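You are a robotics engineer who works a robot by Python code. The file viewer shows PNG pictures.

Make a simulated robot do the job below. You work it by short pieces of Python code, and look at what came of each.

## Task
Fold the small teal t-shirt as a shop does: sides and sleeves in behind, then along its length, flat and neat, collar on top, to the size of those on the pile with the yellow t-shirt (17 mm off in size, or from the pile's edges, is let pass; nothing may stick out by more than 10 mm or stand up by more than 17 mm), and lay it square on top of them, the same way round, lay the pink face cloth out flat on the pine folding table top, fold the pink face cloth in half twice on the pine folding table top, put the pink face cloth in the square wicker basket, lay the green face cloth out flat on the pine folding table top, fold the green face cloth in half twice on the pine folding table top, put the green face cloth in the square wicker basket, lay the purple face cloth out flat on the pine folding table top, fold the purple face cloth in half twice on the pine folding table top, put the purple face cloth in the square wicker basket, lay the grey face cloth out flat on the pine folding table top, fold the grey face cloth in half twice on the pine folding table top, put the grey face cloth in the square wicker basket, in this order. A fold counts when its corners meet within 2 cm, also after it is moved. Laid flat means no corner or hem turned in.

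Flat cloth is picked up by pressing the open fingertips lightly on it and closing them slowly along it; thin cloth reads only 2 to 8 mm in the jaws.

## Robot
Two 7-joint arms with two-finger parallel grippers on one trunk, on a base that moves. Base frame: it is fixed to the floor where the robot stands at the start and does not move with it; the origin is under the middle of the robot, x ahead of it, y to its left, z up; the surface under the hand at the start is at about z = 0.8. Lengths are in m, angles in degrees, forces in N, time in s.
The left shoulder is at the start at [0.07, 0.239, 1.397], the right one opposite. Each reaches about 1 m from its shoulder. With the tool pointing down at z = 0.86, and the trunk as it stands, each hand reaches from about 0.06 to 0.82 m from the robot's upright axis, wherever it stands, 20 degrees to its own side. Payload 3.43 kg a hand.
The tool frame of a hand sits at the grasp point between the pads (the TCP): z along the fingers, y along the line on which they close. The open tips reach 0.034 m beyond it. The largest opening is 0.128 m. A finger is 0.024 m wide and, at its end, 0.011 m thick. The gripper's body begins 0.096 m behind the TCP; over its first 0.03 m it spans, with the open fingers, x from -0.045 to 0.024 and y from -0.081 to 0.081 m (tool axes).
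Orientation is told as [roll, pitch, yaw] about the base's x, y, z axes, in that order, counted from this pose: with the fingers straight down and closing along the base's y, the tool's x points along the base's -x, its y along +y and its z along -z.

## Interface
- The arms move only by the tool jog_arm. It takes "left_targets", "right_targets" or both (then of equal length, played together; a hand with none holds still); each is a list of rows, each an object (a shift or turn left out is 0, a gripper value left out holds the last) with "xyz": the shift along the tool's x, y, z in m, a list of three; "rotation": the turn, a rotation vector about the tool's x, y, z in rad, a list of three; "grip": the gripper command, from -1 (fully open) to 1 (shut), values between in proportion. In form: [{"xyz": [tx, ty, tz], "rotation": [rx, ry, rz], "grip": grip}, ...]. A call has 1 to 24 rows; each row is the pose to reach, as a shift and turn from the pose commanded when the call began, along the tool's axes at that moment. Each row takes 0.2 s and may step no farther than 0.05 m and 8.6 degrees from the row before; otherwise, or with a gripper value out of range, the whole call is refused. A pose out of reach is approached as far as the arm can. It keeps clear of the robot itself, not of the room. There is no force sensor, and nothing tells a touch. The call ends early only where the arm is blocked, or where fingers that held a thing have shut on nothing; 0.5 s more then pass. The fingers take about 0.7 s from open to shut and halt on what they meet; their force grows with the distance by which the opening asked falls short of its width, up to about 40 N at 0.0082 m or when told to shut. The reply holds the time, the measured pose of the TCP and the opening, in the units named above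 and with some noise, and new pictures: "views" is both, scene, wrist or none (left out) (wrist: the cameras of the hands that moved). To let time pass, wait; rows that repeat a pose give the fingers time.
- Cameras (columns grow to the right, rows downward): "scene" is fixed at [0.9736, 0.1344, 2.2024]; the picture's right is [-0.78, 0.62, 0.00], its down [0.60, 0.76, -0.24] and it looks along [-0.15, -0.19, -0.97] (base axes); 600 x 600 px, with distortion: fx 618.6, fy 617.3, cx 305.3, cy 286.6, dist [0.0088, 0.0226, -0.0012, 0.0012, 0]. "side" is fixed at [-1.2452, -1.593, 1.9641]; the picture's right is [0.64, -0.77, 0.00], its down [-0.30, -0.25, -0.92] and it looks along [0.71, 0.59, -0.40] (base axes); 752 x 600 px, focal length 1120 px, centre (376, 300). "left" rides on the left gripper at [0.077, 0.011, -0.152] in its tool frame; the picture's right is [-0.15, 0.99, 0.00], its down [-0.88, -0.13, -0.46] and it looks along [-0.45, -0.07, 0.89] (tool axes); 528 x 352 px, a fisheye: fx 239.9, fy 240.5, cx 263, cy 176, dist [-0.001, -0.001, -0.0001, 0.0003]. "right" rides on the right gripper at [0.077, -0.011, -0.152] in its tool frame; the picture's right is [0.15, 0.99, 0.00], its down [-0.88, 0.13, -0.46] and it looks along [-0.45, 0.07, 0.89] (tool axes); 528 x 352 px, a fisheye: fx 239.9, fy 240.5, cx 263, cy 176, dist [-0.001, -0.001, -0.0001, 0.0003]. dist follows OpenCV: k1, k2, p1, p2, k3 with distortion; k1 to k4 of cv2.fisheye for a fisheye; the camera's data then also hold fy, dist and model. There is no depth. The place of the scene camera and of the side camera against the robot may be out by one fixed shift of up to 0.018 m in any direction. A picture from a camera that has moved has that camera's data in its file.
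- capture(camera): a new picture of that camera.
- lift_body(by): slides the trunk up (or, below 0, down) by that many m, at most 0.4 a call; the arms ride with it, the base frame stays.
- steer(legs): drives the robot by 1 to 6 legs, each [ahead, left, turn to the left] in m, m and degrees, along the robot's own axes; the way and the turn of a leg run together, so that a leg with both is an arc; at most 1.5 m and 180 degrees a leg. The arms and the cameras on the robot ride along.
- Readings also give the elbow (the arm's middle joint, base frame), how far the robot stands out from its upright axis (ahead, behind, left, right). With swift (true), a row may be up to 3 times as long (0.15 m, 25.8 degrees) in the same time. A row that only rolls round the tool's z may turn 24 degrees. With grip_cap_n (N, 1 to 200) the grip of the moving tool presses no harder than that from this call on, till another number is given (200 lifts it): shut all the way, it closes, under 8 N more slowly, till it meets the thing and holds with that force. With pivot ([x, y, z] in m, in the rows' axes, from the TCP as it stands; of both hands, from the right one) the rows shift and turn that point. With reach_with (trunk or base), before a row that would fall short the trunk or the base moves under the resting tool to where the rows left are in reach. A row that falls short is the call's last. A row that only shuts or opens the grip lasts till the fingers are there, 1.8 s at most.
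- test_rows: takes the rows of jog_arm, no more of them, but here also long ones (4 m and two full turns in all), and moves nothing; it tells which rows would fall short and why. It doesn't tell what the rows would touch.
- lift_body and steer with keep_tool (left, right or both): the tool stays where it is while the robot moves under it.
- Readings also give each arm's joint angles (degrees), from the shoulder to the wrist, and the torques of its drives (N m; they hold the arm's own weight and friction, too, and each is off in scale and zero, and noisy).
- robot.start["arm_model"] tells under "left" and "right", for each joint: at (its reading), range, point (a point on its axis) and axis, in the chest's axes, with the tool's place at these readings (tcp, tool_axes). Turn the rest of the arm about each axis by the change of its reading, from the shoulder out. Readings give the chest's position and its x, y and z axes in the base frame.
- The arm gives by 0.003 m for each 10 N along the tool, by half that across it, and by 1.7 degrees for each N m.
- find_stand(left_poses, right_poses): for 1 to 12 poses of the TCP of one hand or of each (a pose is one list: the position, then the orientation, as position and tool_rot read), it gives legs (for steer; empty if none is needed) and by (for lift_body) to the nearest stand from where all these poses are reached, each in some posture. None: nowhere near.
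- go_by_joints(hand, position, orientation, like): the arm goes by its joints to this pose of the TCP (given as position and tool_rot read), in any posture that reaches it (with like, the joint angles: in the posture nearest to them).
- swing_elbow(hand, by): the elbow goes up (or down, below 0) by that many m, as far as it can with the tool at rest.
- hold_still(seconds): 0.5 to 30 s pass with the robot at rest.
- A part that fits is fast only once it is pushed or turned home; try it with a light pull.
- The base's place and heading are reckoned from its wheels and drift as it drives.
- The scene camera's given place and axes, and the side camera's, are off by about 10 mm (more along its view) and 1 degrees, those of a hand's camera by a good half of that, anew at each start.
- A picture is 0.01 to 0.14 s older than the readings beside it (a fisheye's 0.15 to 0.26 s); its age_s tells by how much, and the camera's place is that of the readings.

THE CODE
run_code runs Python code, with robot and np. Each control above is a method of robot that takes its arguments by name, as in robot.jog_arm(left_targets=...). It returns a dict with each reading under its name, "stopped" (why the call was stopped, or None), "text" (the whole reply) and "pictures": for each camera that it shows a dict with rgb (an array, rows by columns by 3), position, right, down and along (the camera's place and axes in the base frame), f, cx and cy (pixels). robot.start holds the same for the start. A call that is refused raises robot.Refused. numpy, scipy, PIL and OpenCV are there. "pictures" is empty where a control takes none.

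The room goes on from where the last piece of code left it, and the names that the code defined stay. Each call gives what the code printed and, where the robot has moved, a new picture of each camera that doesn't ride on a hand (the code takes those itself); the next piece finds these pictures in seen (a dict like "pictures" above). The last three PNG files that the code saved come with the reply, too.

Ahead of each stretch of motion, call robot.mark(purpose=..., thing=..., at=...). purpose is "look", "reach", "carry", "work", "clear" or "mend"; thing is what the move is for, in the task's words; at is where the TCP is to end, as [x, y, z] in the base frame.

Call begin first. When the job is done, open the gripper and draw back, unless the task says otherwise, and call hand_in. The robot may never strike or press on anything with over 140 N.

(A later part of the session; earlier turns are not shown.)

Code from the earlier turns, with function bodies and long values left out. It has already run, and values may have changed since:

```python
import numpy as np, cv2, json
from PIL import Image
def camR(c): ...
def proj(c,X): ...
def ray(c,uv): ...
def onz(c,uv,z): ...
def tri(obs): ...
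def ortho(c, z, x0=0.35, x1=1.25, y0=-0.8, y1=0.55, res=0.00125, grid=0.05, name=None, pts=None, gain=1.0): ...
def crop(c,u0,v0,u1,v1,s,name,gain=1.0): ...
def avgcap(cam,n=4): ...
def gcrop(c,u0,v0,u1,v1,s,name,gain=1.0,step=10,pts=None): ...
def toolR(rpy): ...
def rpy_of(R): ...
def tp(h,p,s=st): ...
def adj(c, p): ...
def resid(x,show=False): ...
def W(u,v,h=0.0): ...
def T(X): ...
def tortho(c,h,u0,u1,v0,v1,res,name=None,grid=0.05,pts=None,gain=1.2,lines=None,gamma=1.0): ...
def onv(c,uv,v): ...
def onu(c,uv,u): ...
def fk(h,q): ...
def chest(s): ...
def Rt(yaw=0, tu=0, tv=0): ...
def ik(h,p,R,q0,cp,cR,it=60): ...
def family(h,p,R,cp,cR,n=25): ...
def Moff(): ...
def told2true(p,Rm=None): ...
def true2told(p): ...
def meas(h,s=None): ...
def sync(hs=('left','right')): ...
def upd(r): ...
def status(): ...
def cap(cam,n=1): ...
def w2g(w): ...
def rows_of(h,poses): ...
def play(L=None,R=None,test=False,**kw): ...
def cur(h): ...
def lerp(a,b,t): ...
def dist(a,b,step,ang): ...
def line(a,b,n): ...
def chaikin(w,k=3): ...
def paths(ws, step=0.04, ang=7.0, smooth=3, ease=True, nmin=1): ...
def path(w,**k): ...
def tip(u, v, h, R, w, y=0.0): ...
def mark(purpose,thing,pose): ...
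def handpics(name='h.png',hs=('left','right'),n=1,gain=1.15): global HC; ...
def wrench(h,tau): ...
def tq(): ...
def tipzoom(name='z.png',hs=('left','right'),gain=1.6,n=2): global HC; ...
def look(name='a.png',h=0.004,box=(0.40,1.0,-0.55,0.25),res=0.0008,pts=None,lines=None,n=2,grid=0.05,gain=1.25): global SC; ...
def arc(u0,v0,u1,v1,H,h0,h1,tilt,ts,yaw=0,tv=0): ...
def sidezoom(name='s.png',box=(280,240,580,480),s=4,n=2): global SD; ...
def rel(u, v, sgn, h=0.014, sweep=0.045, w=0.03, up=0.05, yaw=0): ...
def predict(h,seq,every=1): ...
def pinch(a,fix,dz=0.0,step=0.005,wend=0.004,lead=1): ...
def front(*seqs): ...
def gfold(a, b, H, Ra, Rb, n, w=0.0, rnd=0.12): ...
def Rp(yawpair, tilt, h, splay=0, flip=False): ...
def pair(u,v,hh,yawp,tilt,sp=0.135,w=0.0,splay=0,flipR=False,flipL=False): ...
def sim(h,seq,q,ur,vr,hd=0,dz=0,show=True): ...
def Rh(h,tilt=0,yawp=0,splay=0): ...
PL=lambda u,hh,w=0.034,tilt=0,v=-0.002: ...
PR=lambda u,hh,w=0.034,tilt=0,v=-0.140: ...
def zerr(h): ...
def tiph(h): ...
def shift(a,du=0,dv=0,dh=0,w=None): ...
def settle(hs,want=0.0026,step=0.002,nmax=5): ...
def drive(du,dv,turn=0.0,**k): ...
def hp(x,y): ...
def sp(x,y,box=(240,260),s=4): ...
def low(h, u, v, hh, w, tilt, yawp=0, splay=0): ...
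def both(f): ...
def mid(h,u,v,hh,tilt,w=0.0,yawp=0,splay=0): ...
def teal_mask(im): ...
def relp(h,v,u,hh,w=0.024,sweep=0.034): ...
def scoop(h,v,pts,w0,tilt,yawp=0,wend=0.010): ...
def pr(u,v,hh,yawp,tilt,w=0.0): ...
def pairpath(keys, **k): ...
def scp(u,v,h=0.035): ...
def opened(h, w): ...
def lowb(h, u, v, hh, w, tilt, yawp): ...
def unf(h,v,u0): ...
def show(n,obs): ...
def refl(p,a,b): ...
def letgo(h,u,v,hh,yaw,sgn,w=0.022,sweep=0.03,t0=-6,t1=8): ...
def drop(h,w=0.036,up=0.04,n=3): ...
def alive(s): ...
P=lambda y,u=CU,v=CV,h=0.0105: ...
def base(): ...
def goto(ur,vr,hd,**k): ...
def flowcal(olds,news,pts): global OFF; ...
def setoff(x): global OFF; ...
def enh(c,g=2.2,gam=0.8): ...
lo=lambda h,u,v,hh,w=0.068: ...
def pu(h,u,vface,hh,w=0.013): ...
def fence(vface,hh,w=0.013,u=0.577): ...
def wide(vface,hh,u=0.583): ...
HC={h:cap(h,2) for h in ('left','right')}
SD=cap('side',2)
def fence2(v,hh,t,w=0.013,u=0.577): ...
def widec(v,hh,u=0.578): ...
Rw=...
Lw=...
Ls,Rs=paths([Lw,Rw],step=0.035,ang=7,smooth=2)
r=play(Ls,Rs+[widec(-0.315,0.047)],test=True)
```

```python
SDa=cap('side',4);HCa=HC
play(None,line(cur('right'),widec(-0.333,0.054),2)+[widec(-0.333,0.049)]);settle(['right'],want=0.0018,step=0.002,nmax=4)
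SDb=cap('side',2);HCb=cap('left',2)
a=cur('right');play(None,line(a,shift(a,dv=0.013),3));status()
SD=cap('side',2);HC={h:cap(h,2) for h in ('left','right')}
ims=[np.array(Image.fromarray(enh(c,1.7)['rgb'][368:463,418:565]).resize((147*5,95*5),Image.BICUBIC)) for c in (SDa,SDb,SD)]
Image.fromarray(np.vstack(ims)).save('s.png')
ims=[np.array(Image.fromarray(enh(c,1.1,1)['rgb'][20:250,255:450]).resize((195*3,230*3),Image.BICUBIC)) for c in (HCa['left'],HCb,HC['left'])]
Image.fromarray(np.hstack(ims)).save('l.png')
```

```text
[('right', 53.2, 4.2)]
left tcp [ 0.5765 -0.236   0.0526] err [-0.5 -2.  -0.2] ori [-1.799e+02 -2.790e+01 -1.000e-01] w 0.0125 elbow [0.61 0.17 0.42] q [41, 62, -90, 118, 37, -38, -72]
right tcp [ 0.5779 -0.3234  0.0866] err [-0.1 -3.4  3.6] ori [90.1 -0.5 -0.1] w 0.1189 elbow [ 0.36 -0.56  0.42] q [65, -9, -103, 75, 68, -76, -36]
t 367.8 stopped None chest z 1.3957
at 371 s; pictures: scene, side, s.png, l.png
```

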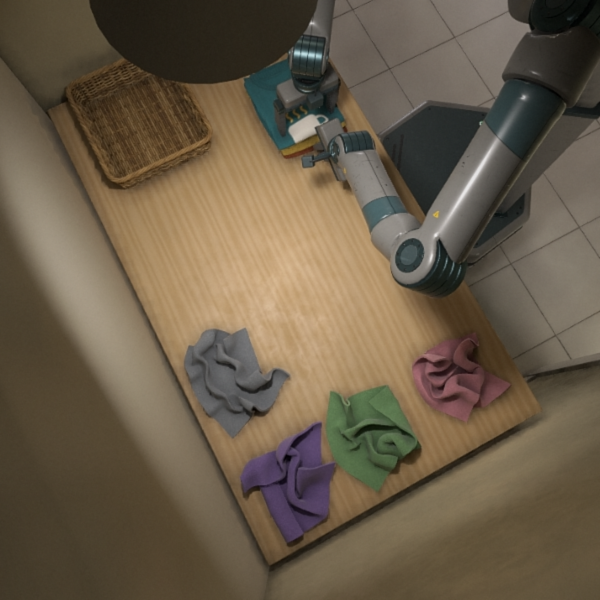

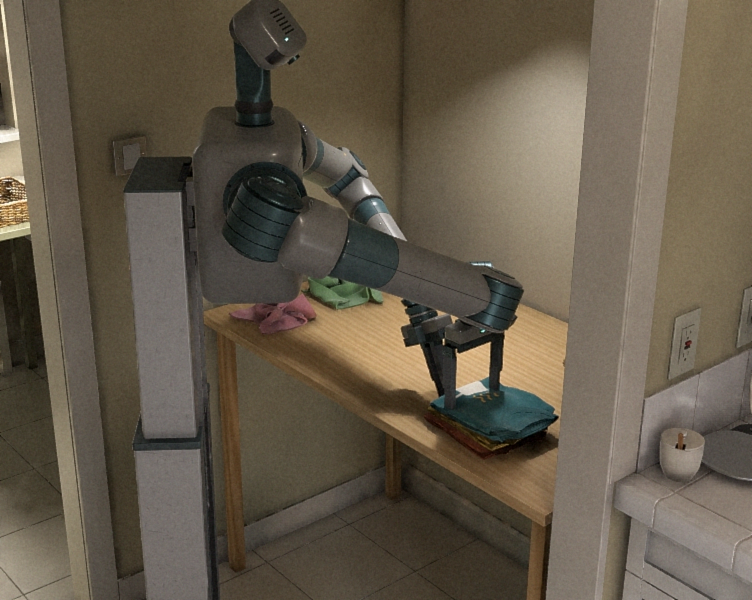

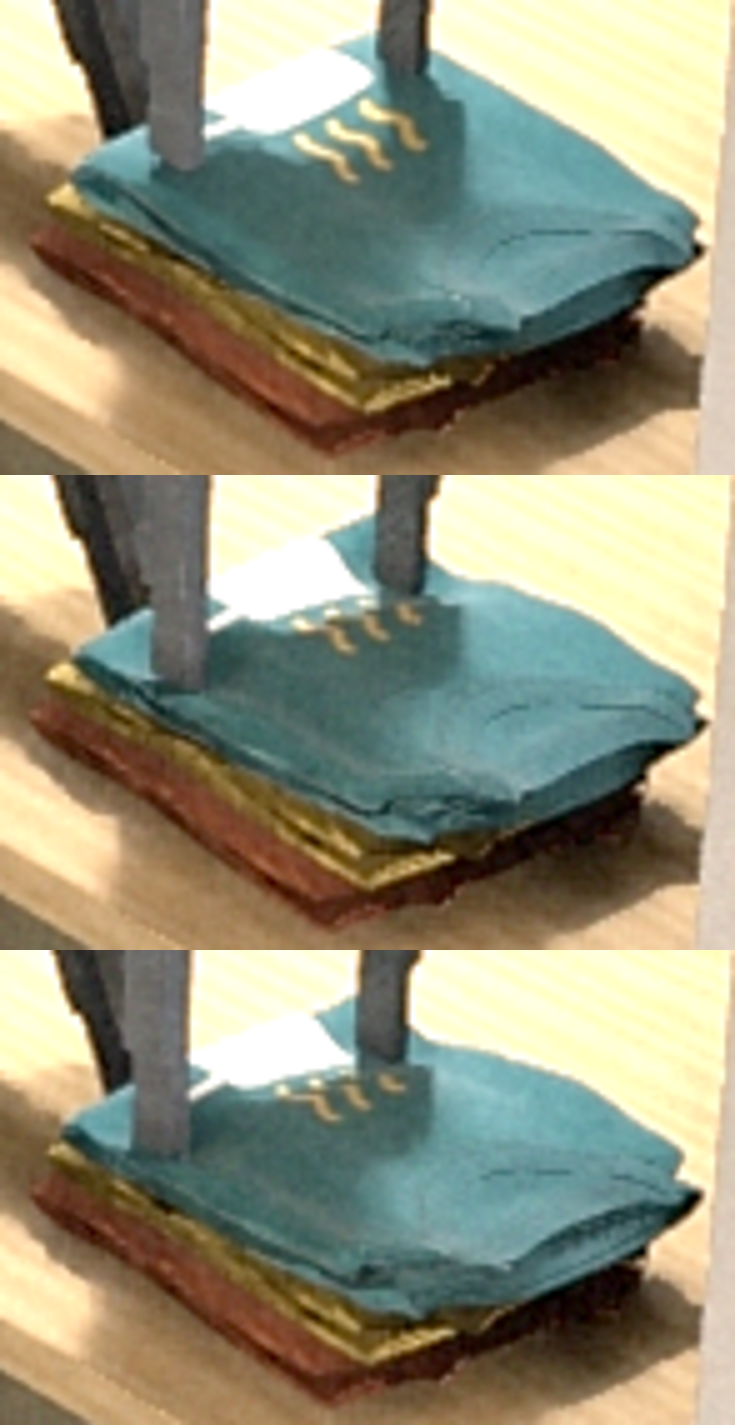

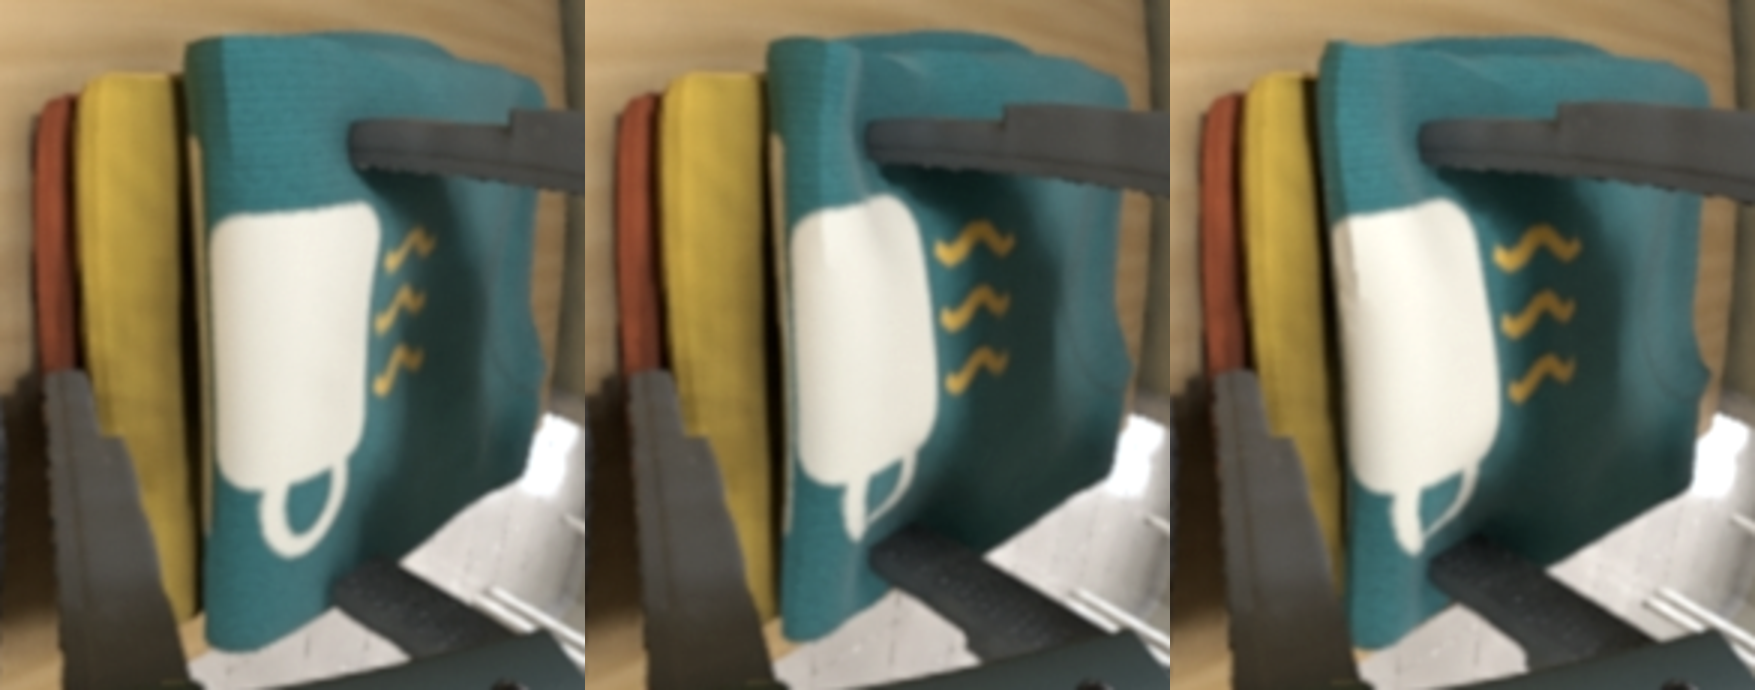

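```python
SDa=SD;HCa=HC
a=cur('right');play(None,line(a,shift(a,dv=0.008),2));status()
SD=cap('side',3);HC={h:cap(h,2) for h in ('left','right')}
ims=[np.array(Image.fromarray(enh(c,1.9)['rgb'][385:460,418:565]).resize((147*8,75*8),Image.BICUBIC)) for c in (SDa,SD)]
Image.fromarray(np.vstack(ims)).save('s.png')
ims=[np.array(Image.fromarray(enh(c,1.1,1)['rgb'][20:250,255:450]).resize((195*3,230*3),Image.BICUBIC)) for c in (HCa['left'],HC['left'])]
Image.fromarray(np.hstack(ims)).save('l.png')
look('a.png',0.055,box=(0.46,0.70,-0.53,-0.24),res=0.0003,grid=0.02,n=3,gain=2.0)
```

```text
left tcp [ 0.5766 -0.2359  0.0526] err [-0.4 -1.8 -0.2] ori [-1.799e+02 -2.780e+01 -1.000e-01] w 0.0125 elbow [0.61 0.17 0.42] q [41, 62, -90, 118, 37, -38, -72]
right tcp [ 0.578  -0.3157  0.0864] err [ 0.  -3.7  3.4] ori [90.1 -0.5 -0.1] w 0.1189 elbow [ 0.36 -0.56  0.42] q [65, -10, -103, 75, 67, -76, -36]
t 374.9 stopped None chest z 1.3957
at 382 s; pictures: scene, side, s.png, l.png, a.png
```

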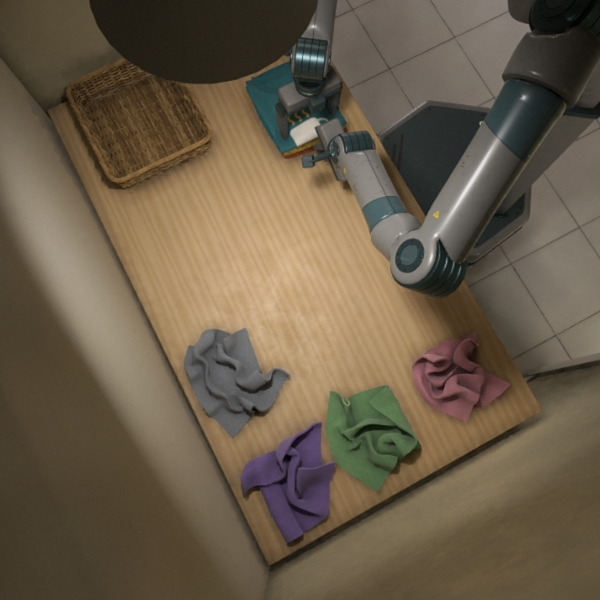

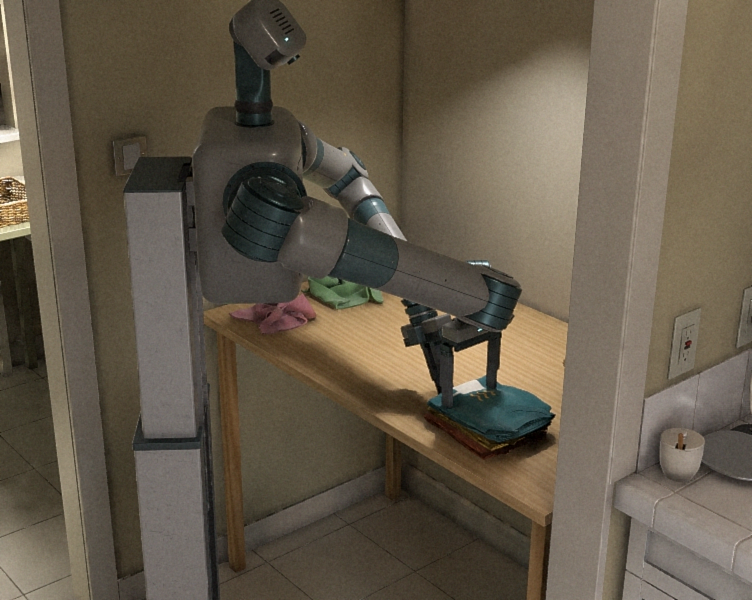

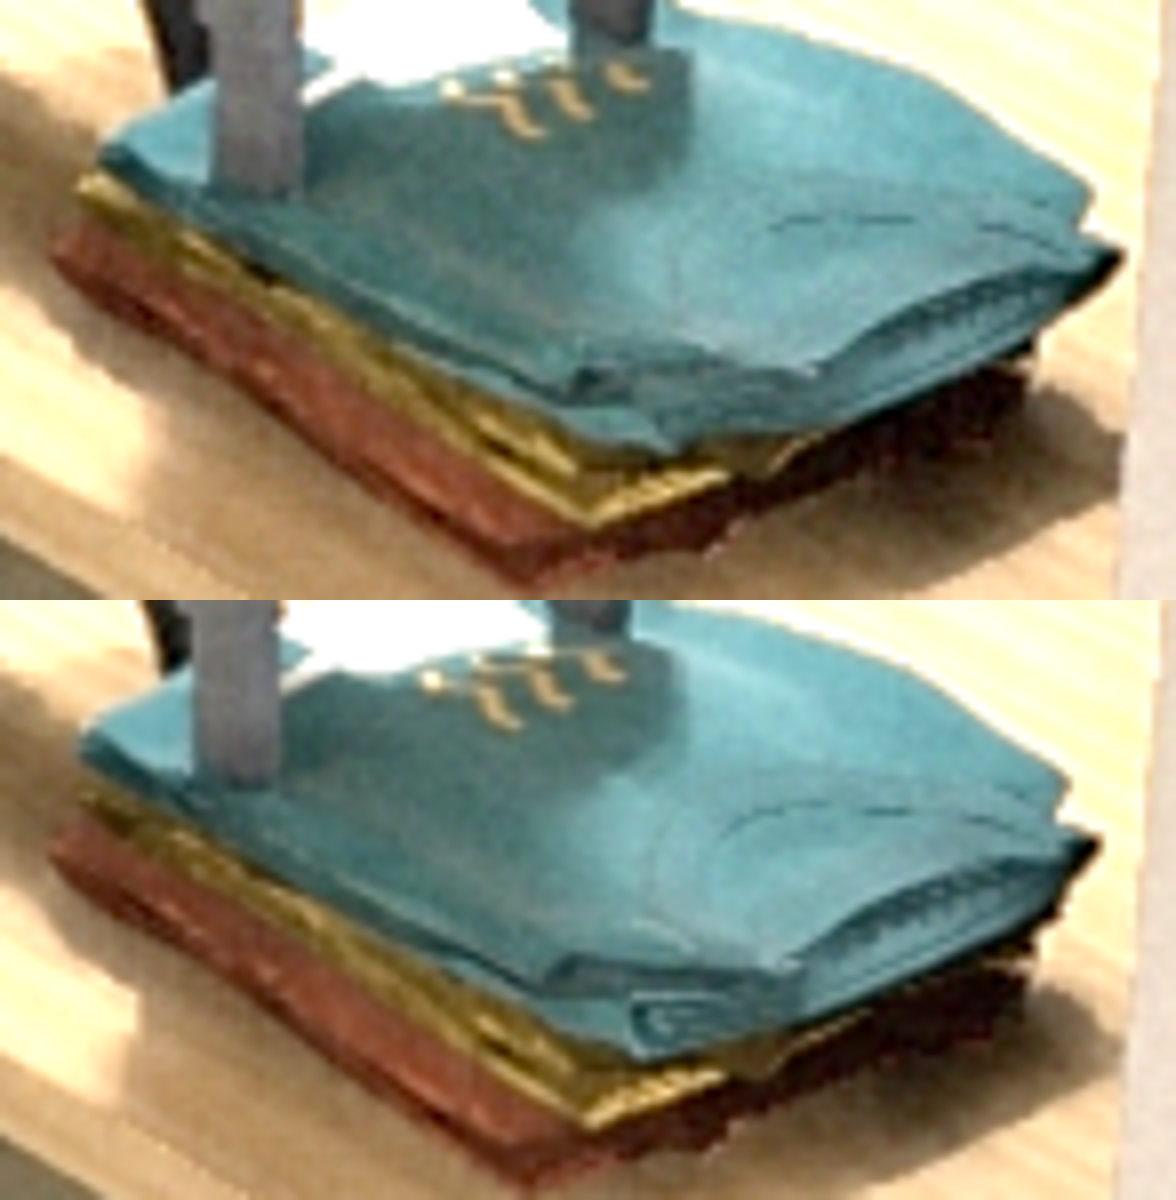

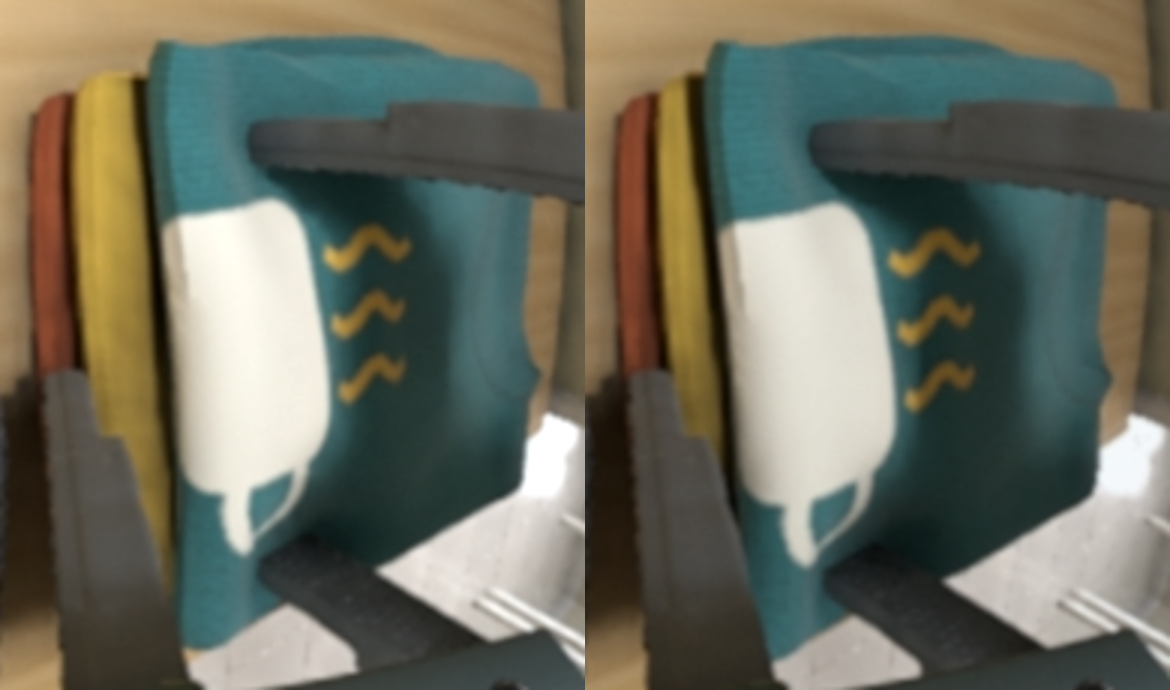

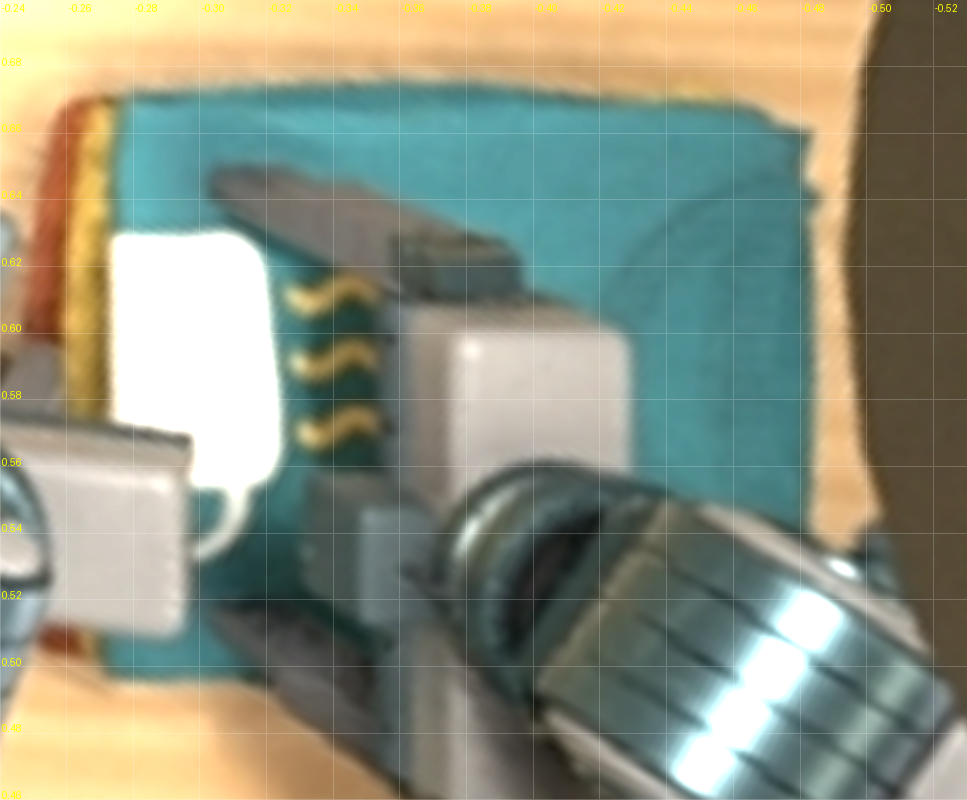

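```python
a=cur('right');b=shift(a,dv=0.009,du=-0.003)
Rs=line(a,b,2)+[shift(b,dv=-0.002,dh=0.006),shift(b,dv=-0.003,dh=0.03)]
Rs+=path([Rs[-1],widec(-0.37,0.092,0.577),widec(-0.425,0.085,0.577),widec(-0.425,0.062,0.577)],step=0.035)+[widec(-0.425,0.0548,0.577)]*2
Lw=[cur('left'),fence2(-0.255,0.04,26),fence2(-0.255,0.075,15),low('left',0.64,-0.262,0.085,0.02,8,-90)]
Ls=[cur('left')]*4+path(Lw,step=0.03)
predict('left',Ls);predict('right',Rs)
mark('work','teal t-shirt',Rs[-1]);play(Ls,Rs);print(tiph('right'),zerr('right'))
look('a.png',0.055,box=(0.46,0.70,-0.53,-0.24),res=0.0003,grid=0.02,n=2,gain=2.0);SDa=cap('side',2);Rc0=cap('right',2)
a=cur('right');play(None,line(a,shift(a,dv=-0.018),2));status();print(tiph('right'),zerr('right'))
SD=cap('side',2);HC={h:cap(h,2) for h in ('left','right')}
ims=[tortho(enh(c,1.6),0.056,0.46,0.70,-0.53,-0.38,0.0003,None,gain=1) for c in (Rc0,HC['right'])]
tortho(enh(Rc0,1.6),0.056,0.46,0.70,-0.53,-0.38,0.0003,'r0.png',grid=0.02,gain=1);tortho(enh(HC['right'],1.6),0.056,0.46,0.70,-0.53,-0.38,0.0003,'r1.png',grid=0.02,gain=1)
def hcat(names,out):
    I=[Image.open(n) for n in names];im=Image.new('RGB',(sum(i.size[0] for i in I),max(i.size[1] for i in I)));x=0
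    for i in I: im.paste(i,(x,0));x+=i.size[0]
    im.save(out)
hcat(['r0.png','r1.png'],'r.png')
ims=[np.array(Image.fromarray(enh(c,1.9)['rgb'][385:460,418:565]).resize((147*8,75*8),Image.BICUBIC)) for c in (SDa,SD)]
Image.fromarray(np.vstack(ims)).save('s.png');look('a.png',0.055,box=(0.46,0.70,-0.53,-0.24),res=0.0003,grid=0.02,n=2,gain=2.0)
```

```text
left elbow v range 0.09 0.17 h min 0.42 end [0.66 0.09 0.45] q [60, 53, -90, 113, 62, -67, -80] res 0.0001
right elbow v range -0.64 -0.55 h min 0.41 end [ 0.33 -0.63  0.43] q [67, 1, -101, 77, 70, -74, -45] res 0.0001
0.05580005178494818 0.0010000000000000009
left tcp [ 0.6398 -0.2689  0.1198] err [-0.2 -1.8 -0.3] ori [-179.8   -8.1   -0. ] w 0.0197 elbow [0.66 0.09 0.46] q [60, 54, -91, 114, 61, -67, -79]
right tcp [ 0.5765 -0.4439  0.0893] err [-0.5 -0.9  0.5] ori [90.2  0.  -0.2] w 0.1189 elbow [ 0.32 -0.65  0.43] q [68, 3, -102, 78, 70, -74, -45]
t 385.4 stopped None chest z 1.3959
0.055300207139635016 0.0004999999999999449
at 391 s; pictures: scene, side, r.png, s.png, a.png
```

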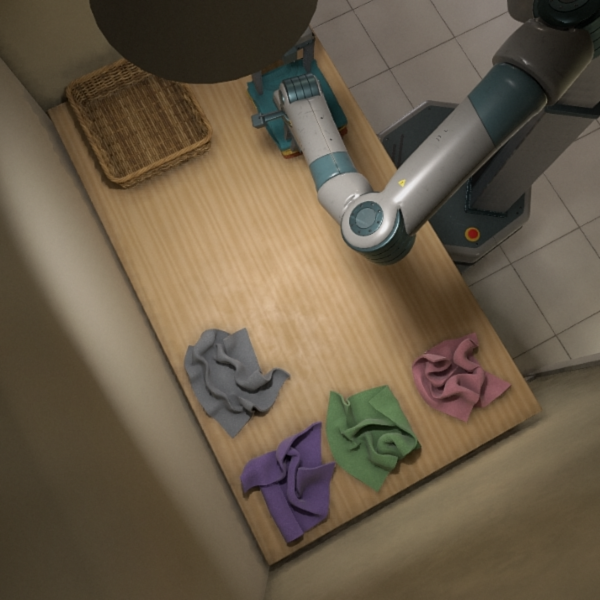

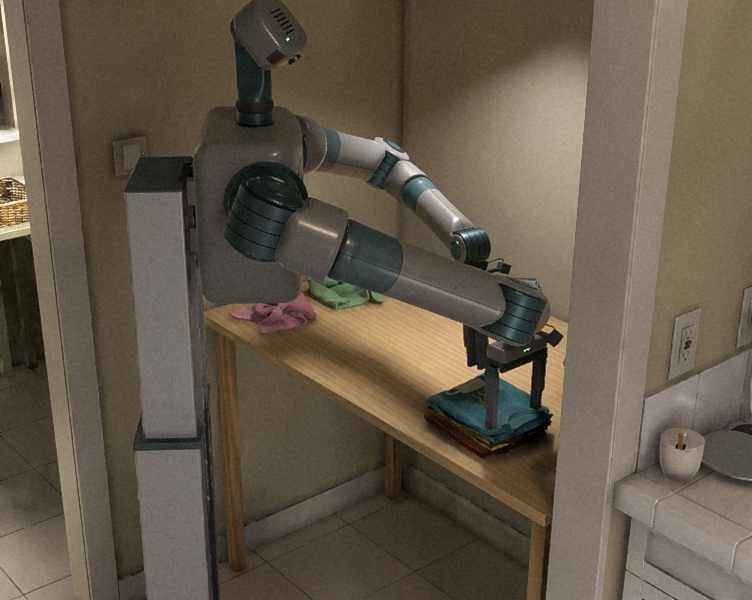

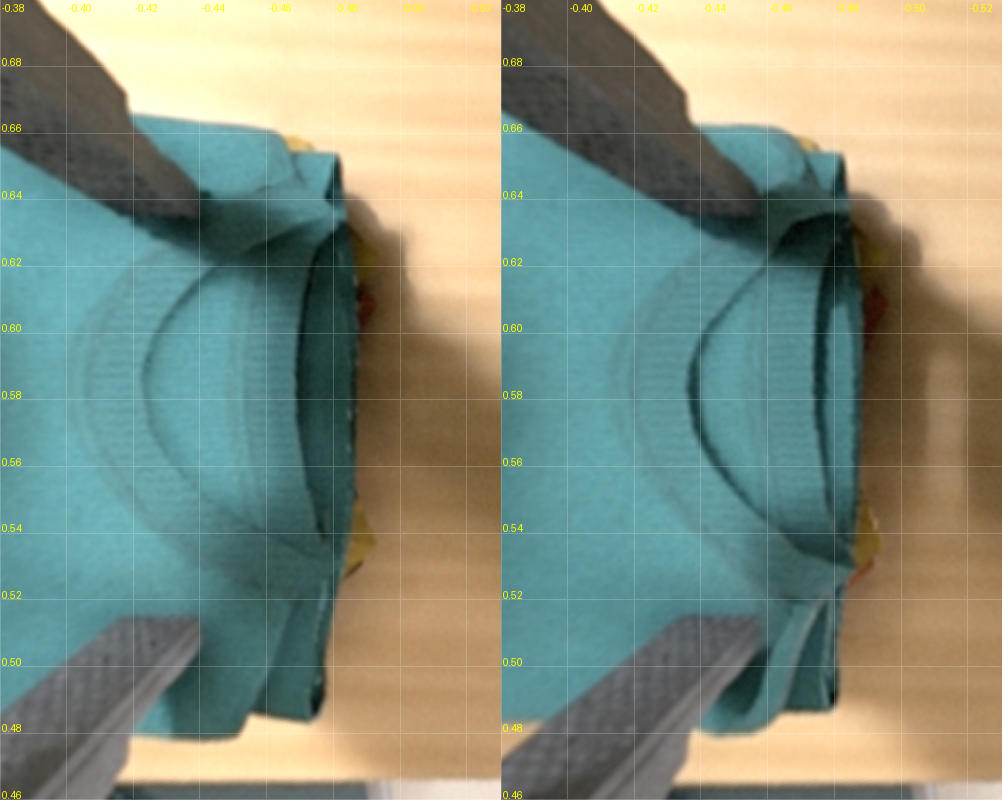

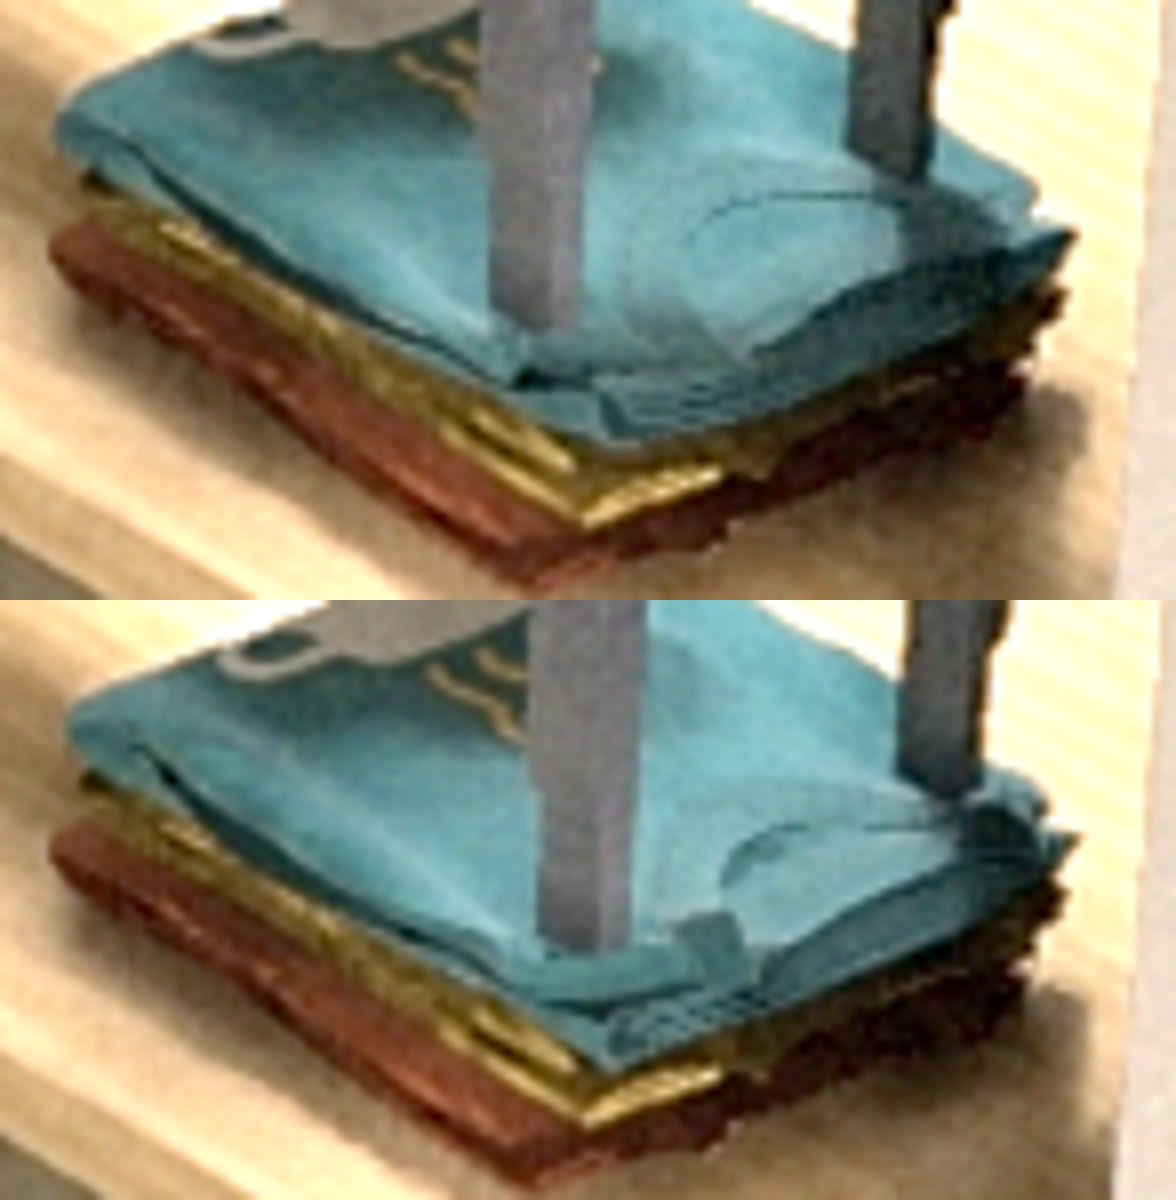

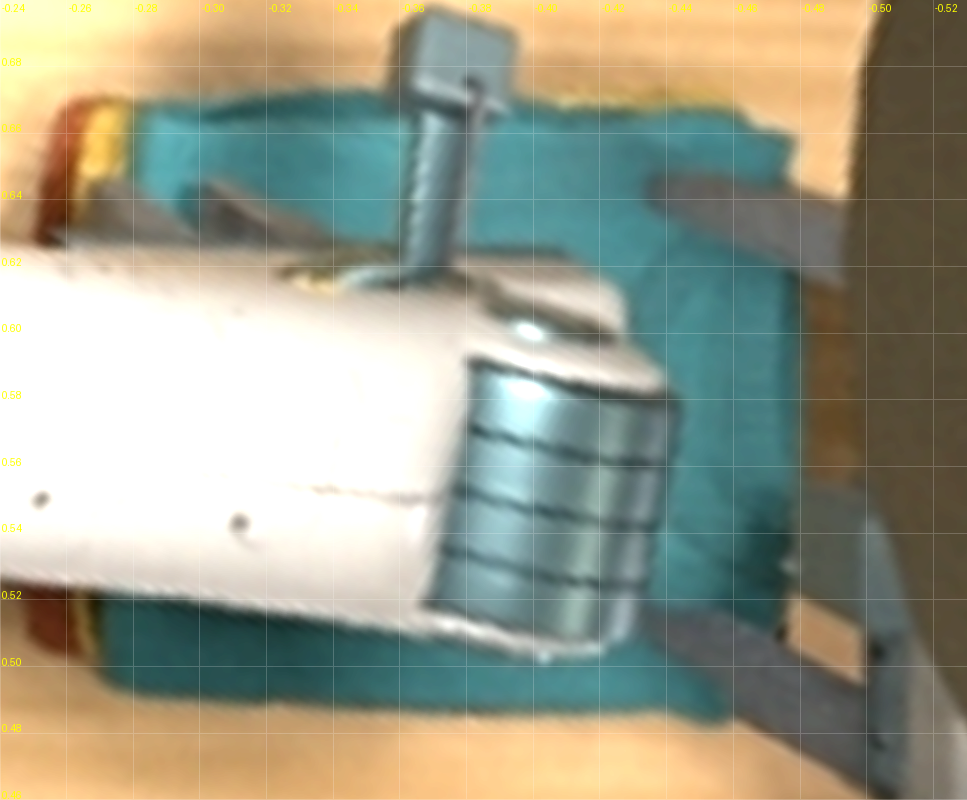

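```python
import inspect
status()
```

```text
left tcp [ 0.6398 -0.2689  0.1198] err [-0.2 -1.8 -0.3] ori [-179.8   -8.1   -0. ] w 0.0197 elbow [0.66 0.09 0.46] q [60, 54, -91, 114, 61, -67, -79]
right tcp [ 0.5765 -0.4439  0.0893] err [-0.5 -0.9  0.5] ori [90.2  0.  -0.2] w 0.1189 elbow [ 0.32 -0.65  0.43] q [68, 3, -102, 78, 70, -74, -45]
t 385.4 stopped None chest z 1.3959
at 391 s; pictures: none, as the robot has not moved
```

```python
look('a.png',h=0.055,box=(0.42,0.76,-0.56,-0.20),res=0.0004,n=4,grid=0.02)
handpics(n=2)
sidezoom(box=(380,270,560,420),s=6,n=4)
```

```text
at 395 s; pictures: a.png, h.png, s.png
```

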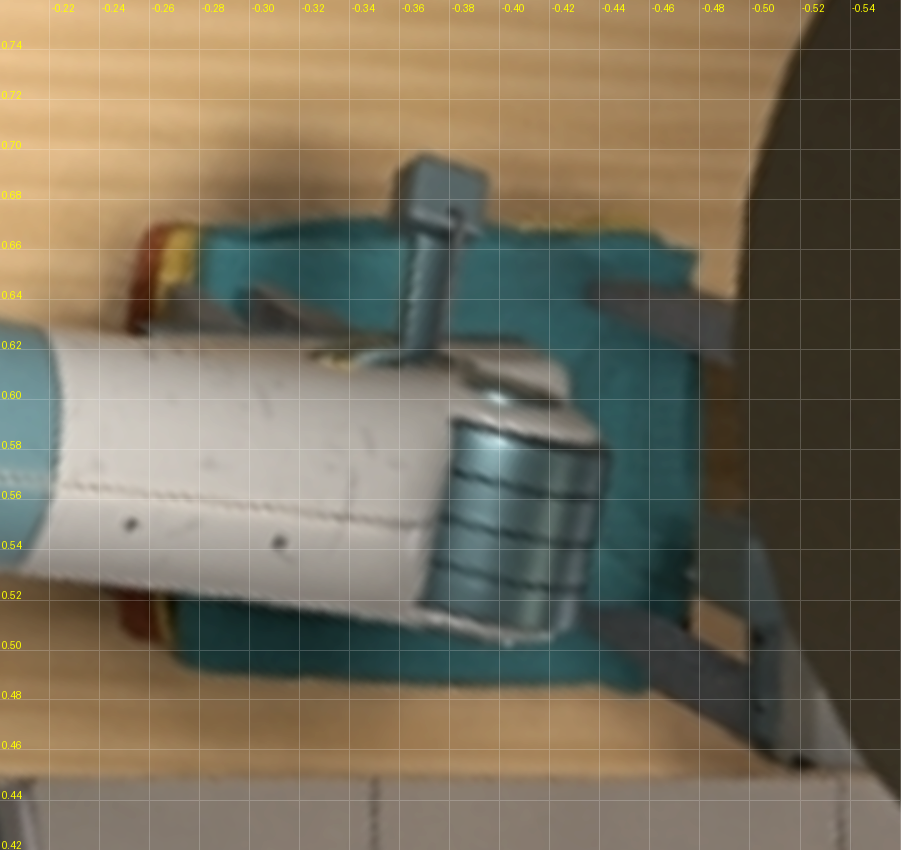

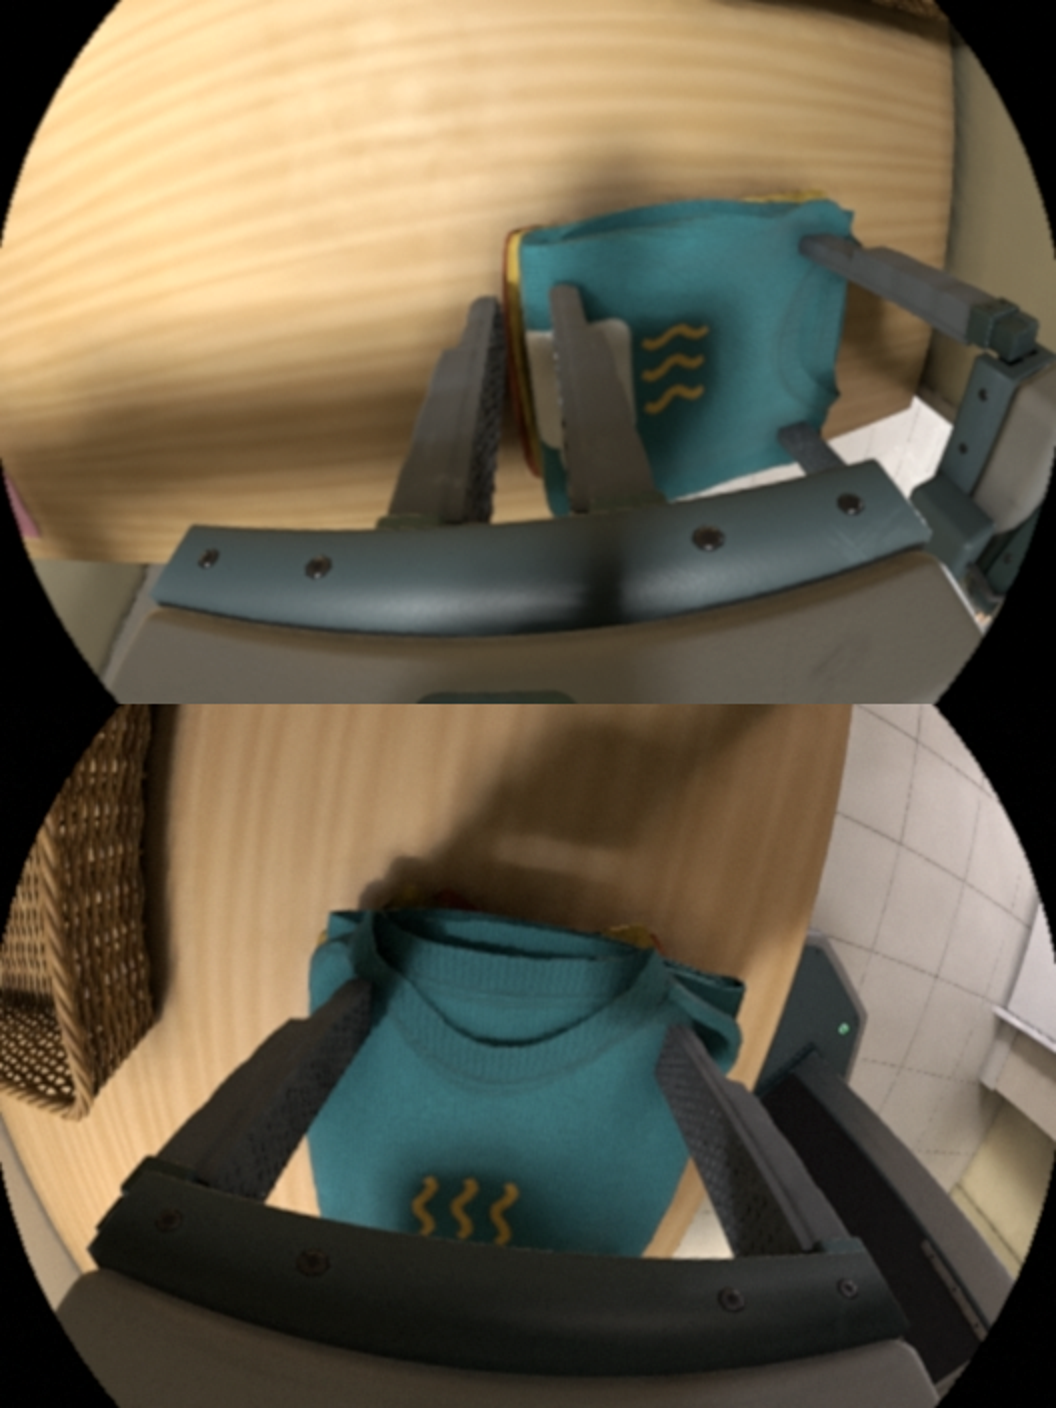

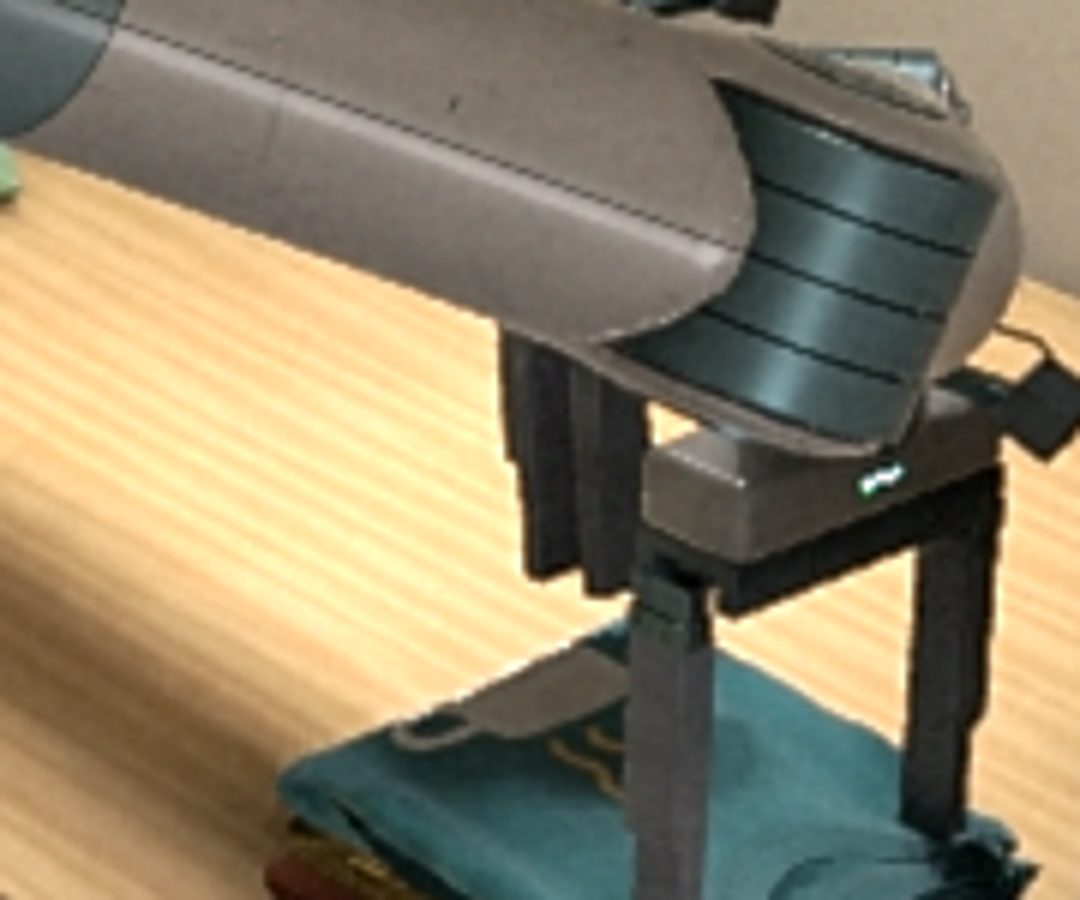

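```python
a=cur('right'); print(T(a[0]), tiph('right'))
b=widec(-0.456,0.0545,0.577)
R1=line(a,b,4)+[b]
mark('work','teal t-shirt',b)
# left hand leaves at the same time
l0=cur('left')
l1=tip(0.60,-0.13,0.13,Rt(180,-20,0),0.04)
L1=path([l0,shift(l0,dv=0.03,dh=0.03),l1],step=0.04)
print(len(L1),len(R1))
c=widec(-0.456,0.095,0.577); d=widec(-0.40,0.115,0.577)
R2=R1+path([b,c,d],step=0.03)
play(L1,R2,test=True)
```

```text
[ 0.577  -0.443   0.0888] 0.055300207139635016
6 5
test 10 rows: every row is in reach
at 395 s; pictures: scene, side
```

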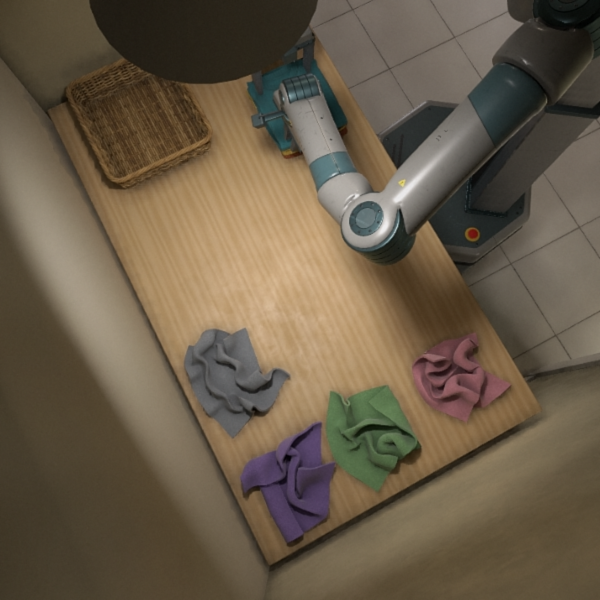

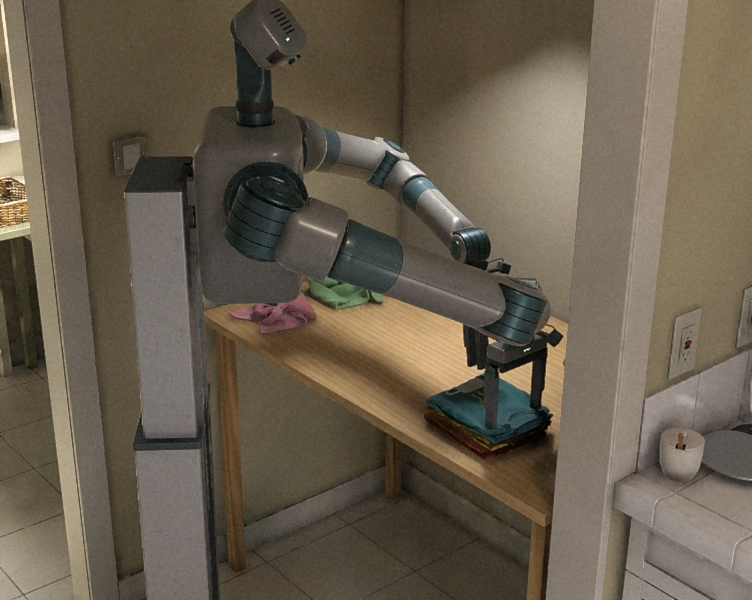

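```python
play(L1,R2); status()
look('a.png',h=0.055,box=(0.42,0.76,-0.56,-0.20),res=0.0004,n=4,grid=0.02)
handpics(n=2)
sidezoom(box=(410,350,570,470),s=6,n=4)
```

```text
left tcp [ 0.6    -0.1203  0.1616] err [ 0.  -2.  -0.3] ori [ 1.799e+02 -1.990e+01  1.000e-01] w 0.04 elbow [0.58 0.26 0.54] q [52, 82, -91, 131, 57, -46, -87]
right tcp [ 0.5763 -0.4015  0.1498] err [-0.7 -1.5  0.8] ori [90.1 -0.1 -0.1] w 0.1189 elbow [ 0.34 -0.64  0.46] q [72, 0, -99, 84, 72, -79, -39]
t 397.5 stopped None chest z 1.3959
at 398 s; pictures: scene, side, a.png, h.png, s.png
```

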